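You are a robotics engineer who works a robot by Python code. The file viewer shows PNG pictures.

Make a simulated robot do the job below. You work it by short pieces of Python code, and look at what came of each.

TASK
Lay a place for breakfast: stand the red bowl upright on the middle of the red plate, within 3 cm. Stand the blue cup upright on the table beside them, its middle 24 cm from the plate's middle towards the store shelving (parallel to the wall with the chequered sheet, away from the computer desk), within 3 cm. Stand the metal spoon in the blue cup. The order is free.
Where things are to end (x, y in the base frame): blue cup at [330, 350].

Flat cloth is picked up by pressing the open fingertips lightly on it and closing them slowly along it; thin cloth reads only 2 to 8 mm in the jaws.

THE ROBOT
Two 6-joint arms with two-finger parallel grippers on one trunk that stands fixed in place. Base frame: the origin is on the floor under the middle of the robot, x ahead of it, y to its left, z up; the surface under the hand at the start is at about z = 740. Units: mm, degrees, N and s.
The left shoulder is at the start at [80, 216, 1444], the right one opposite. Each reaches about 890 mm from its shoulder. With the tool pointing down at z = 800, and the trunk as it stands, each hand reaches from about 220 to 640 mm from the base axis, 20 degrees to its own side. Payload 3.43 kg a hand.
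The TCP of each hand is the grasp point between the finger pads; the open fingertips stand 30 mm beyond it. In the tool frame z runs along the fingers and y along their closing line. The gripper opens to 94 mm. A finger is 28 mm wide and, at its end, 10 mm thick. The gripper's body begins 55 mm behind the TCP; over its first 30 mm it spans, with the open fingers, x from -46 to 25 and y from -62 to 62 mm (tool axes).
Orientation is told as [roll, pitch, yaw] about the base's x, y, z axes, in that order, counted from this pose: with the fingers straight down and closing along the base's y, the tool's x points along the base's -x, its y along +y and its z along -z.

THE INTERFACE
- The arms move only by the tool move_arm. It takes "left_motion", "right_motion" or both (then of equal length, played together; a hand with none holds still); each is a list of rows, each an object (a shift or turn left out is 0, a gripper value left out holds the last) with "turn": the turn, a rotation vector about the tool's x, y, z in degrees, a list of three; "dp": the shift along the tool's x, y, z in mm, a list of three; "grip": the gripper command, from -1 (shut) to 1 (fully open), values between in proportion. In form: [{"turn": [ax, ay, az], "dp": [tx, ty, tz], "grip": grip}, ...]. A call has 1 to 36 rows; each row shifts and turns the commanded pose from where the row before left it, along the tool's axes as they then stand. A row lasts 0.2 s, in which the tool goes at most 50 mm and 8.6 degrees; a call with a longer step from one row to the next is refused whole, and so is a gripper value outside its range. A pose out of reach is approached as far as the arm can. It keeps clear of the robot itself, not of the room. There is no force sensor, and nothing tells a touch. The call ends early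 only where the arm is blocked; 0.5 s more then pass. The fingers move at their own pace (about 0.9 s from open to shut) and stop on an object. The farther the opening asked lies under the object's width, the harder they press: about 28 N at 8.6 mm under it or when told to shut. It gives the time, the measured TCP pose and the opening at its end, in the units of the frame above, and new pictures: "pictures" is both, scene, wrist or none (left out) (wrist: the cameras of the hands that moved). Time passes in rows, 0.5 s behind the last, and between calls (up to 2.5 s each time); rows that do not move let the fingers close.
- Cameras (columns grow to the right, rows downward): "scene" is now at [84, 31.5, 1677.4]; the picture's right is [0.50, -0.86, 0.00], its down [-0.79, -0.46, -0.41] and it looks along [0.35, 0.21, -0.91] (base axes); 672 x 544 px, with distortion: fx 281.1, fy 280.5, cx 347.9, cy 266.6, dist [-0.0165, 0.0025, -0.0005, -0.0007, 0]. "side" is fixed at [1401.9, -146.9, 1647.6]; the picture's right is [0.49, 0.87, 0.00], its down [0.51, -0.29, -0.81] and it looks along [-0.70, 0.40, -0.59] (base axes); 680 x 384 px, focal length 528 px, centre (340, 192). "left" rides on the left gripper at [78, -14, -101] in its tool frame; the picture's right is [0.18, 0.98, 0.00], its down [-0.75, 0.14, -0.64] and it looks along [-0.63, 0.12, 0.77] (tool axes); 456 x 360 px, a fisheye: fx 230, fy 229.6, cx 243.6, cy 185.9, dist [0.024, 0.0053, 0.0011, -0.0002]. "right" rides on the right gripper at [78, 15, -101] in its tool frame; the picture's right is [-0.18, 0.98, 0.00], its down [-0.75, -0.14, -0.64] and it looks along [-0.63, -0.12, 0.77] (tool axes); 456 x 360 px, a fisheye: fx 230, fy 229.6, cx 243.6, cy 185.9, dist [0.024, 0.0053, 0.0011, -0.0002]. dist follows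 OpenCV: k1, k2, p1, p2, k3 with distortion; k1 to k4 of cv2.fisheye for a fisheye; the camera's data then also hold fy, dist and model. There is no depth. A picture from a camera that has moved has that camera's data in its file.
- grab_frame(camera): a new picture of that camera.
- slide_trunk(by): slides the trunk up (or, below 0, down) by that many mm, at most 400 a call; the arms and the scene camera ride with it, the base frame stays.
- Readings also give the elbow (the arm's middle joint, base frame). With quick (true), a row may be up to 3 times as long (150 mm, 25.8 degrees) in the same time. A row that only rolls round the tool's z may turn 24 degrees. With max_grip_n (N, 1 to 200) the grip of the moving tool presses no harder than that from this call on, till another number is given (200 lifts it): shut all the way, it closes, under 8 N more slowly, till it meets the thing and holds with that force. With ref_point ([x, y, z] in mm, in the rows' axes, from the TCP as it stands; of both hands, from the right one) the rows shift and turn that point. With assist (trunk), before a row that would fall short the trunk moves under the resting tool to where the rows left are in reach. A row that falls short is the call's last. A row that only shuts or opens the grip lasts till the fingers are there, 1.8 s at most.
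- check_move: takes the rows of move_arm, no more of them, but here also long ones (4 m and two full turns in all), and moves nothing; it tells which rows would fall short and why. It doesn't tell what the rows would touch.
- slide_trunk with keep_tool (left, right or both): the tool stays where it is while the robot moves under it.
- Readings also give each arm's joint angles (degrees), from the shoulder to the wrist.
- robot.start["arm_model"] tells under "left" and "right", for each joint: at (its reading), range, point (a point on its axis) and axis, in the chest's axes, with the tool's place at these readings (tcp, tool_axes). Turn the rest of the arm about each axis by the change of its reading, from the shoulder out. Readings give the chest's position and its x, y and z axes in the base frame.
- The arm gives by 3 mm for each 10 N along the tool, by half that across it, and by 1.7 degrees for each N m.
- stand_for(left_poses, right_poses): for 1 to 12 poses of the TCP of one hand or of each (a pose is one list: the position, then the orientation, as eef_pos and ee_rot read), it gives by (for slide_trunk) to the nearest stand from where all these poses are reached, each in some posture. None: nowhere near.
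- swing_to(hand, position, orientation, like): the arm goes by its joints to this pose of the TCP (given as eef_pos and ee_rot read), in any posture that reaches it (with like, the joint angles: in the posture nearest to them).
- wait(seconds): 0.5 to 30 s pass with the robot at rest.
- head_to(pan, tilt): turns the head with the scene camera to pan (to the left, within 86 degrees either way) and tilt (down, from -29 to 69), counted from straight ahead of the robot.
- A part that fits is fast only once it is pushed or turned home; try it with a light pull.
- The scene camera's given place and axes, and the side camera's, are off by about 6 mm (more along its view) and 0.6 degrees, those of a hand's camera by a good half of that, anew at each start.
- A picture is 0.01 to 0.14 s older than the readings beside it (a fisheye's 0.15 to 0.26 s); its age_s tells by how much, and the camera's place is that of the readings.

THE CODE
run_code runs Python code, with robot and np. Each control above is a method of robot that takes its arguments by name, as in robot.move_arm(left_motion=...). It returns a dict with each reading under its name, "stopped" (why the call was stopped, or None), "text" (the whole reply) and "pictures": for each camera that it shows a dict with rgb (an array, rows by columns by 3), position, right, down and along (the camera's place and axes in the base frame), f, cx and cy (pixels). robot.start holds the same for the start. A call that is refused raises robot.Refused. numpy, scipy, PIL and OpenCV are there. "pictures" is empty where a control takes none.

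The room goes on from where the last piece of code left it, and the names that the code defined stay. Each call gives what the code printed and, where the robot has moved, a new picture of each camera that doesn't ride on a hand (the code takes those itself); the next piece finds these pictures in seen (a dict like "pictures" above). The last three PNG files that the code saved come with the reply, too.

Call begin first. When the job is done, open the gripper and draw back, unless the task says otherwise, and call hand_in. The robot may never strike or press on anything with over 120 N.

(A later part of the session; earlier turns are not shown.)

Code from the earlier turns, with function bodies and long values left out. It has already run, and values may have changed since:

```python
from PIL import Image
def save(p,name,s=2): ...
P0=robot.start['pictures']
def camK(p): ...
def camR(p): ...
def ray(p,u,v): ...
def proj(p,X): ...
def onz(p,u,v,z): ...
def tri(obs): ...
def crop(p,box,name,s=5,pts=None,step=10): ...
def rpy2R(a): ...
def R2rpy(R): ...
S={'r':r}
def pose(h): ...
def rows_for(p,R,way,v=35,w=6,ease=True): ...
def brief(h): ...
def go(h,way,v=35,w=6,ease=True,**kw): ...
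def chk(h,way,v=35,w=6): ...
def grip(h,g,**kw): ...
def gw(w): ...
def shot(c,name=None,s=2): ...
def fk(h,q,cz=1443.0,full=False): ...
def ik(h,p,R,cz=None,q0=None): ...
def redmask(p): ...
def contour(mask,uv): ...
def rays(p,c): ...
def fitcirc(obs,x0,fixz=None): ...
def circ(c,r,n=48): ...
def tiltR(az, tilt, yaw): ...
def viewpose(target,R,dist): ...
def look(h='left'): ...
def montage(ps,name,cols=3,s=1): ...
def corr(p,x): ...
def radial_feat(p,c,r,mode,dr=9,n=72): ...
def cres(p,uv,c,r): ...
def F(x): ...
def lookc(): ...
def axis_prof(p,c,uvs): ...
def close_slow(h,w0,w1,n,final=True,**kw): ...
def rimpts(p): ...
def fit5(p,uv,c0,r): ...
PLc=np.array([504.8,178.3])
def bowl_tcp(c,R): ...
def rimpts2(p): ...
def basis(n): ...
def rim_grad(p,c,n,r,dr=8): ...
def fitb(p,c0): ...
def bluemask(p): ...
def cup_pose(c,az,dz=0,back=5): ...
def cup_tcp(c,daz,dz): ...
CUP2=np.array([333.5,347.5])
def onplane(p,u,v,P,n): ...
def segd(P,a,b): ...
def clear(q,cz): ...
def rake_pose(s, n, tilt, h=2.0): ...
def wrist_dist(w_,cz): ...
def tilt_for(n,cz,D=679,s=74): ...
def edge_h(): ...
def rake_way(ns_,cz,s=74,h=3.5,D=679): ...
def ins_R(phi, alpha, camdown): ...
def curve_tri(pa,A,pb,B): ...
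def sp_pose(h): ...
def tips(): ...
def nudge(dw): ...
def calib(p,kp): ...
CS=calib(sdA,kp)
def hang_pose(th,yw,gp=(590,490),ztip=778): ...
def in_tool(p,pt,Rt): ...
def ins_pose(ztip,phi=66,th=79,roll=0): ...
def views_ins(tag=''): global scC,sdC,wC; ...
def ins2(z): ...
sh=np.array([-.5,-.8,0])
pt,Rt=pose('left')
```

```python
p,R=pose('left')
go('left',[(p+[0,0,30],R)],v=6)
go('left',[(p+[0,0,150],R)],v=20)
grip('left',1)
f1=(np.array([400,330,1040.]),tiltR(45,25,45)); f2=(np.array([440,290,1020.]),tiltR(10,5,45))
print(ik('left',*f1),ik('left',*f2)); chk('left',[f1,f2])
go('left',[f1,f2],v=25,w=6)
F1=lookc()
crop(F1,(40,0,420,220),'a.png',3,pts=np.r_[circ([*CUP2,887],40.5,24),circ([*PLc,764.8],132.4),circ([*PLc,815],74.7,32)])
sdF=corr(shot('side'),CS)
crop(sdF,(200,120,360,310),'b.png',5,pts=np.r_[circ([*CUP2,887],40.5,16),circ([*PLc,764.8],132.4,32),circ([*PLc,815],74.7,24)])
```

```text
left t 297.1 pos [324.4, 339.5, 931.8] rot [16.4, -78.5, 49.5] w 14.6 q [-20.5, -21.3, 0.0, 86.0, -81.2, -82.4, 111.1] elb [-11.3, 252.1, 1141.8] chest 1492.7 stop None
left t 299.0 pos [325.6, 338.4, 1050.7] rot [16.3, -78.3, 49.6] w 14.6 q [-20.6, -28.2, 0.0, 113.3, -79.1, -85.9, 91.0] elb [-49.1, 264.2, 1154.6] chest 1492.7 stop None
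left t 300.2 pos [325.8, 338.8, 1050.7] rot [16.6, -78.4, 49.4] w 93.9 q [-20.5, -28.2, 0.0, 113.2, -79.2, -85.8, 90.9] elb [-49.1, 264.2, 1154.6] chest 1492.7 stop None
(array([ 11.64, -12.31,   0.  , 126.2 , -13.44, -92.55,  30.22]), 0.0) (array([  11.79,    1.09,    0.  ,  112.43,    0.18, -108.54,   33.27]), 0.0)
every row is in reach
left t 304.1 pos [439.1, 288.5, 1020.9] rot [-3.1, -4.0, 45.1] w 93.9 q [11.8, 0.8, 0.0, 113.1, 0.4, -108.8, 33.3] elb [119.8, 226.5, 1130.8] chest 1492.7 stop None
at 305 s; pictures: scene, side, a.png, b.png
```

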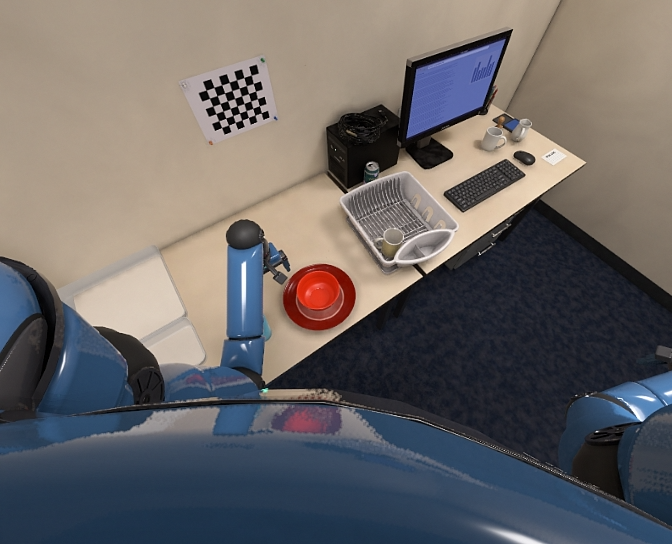

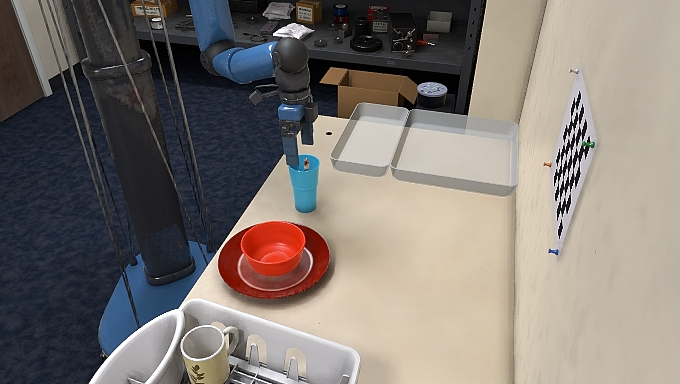

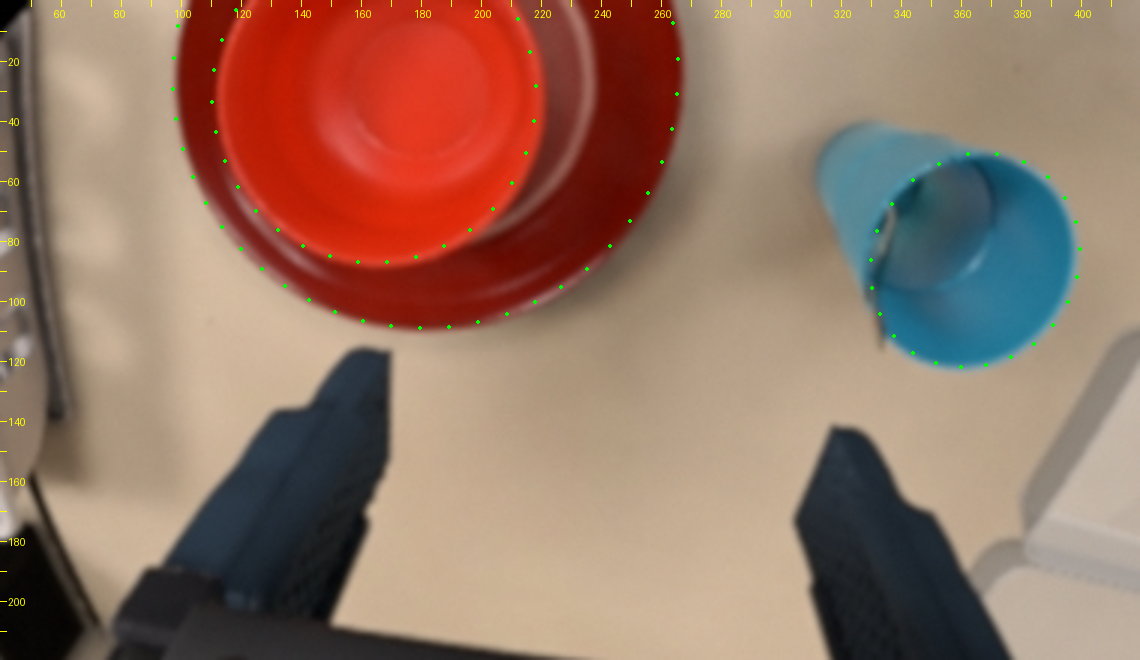

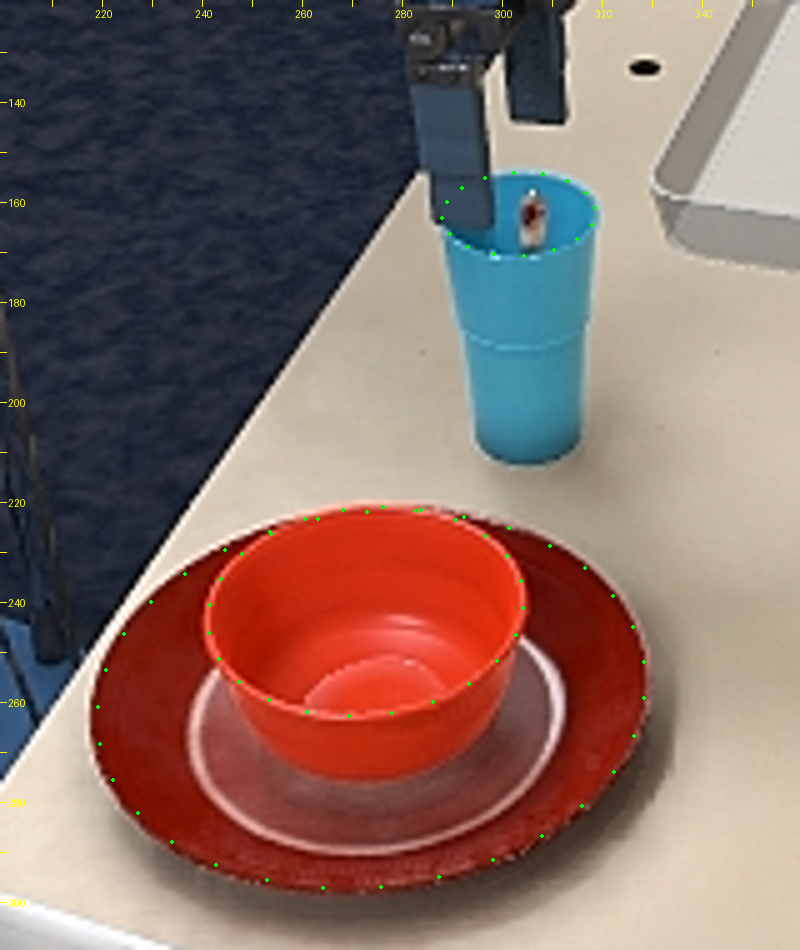

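```python
way=[(np.array([470,470,1020.]),rpy2R([0,0,45])),(np.array([200,690,1020.]),rpy2R([0,0,45]))]
chk('left',way); go('left',way,v=35)
S['r']=robot.wait(seconds=3)
sdG=shot('side'); scG=shot('scene')
print('cup-plate',np.linalg.norm(CUP2-PLc),np.degrees(np.arctan2(*(CUP2-PLc)[::-1])),'to stated goal',np.linalg.norm(CUP2-[330,350]))
d=np.abs(sdG['rgb'].astype(int)-P0['side']['rgb']).max(2).clip(0,255).astype(np.uint8)
Image.fromarray(d).resize((1020,576)).save('a.png')
crop(scG,(200,240,380,370),'b.png',6)
```

```text
every row is in reach
left t 309.0 pos [200.3, 693.1, 1019.7] rot [-0.2, 0.0, 44.7] w 93.9 q [75.9, 23.1, 0.0, 82.8, 0.2, -106.0, -31.1] elb [124.0, 387.2, 1173.3] chest 1492.7 stop None
cup-plate 240.77443801201156 135.35336156084367 to stated goal 4.301162633521313
at 312 s; pictures: scene, side, a.png, b.png
```

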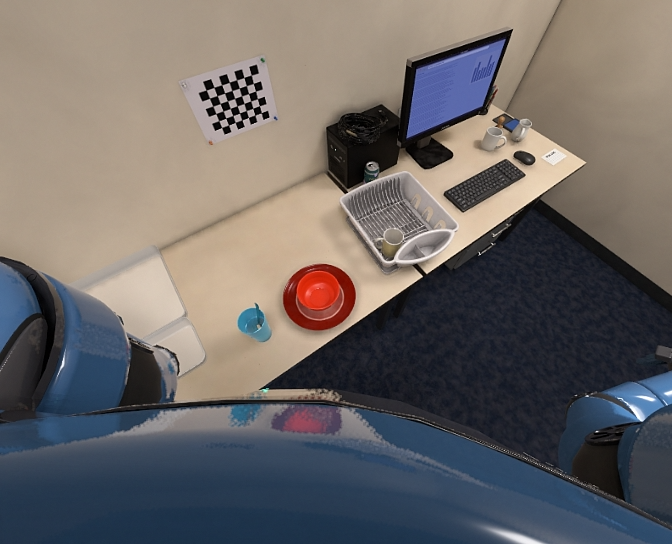

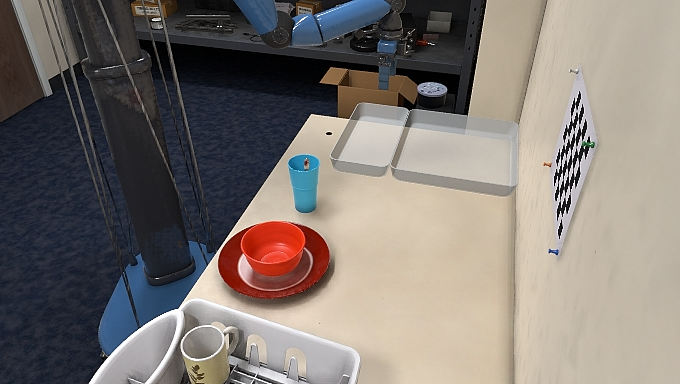

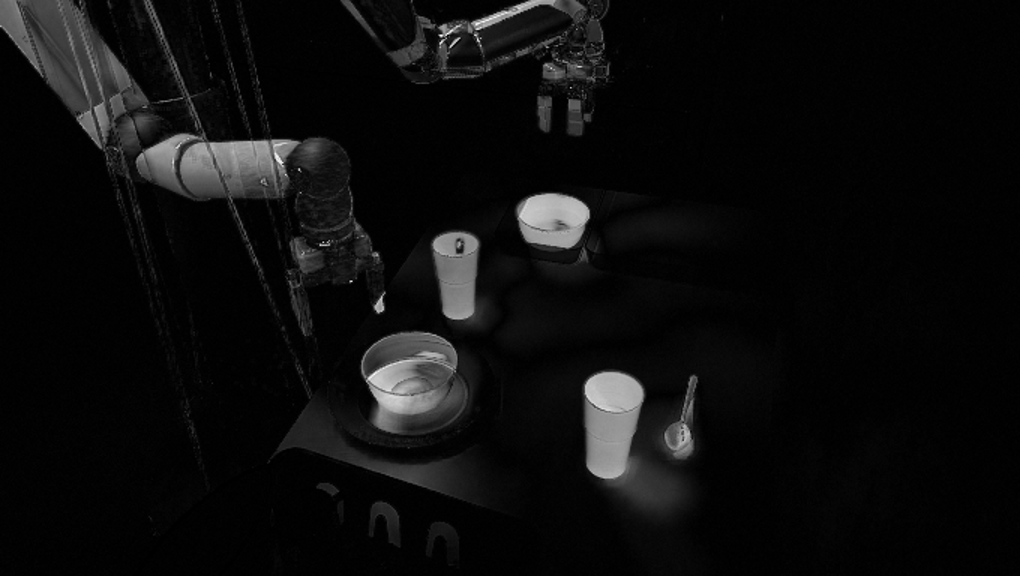

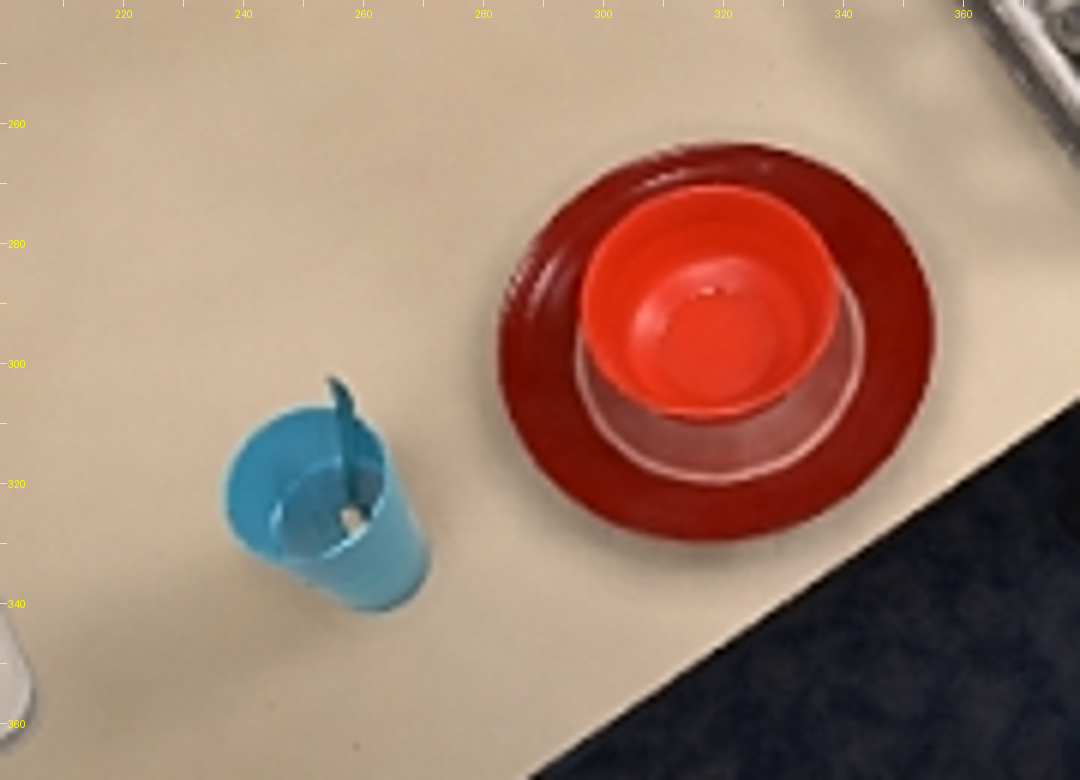

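Request:
hand_in()

```text
Handed in.
```

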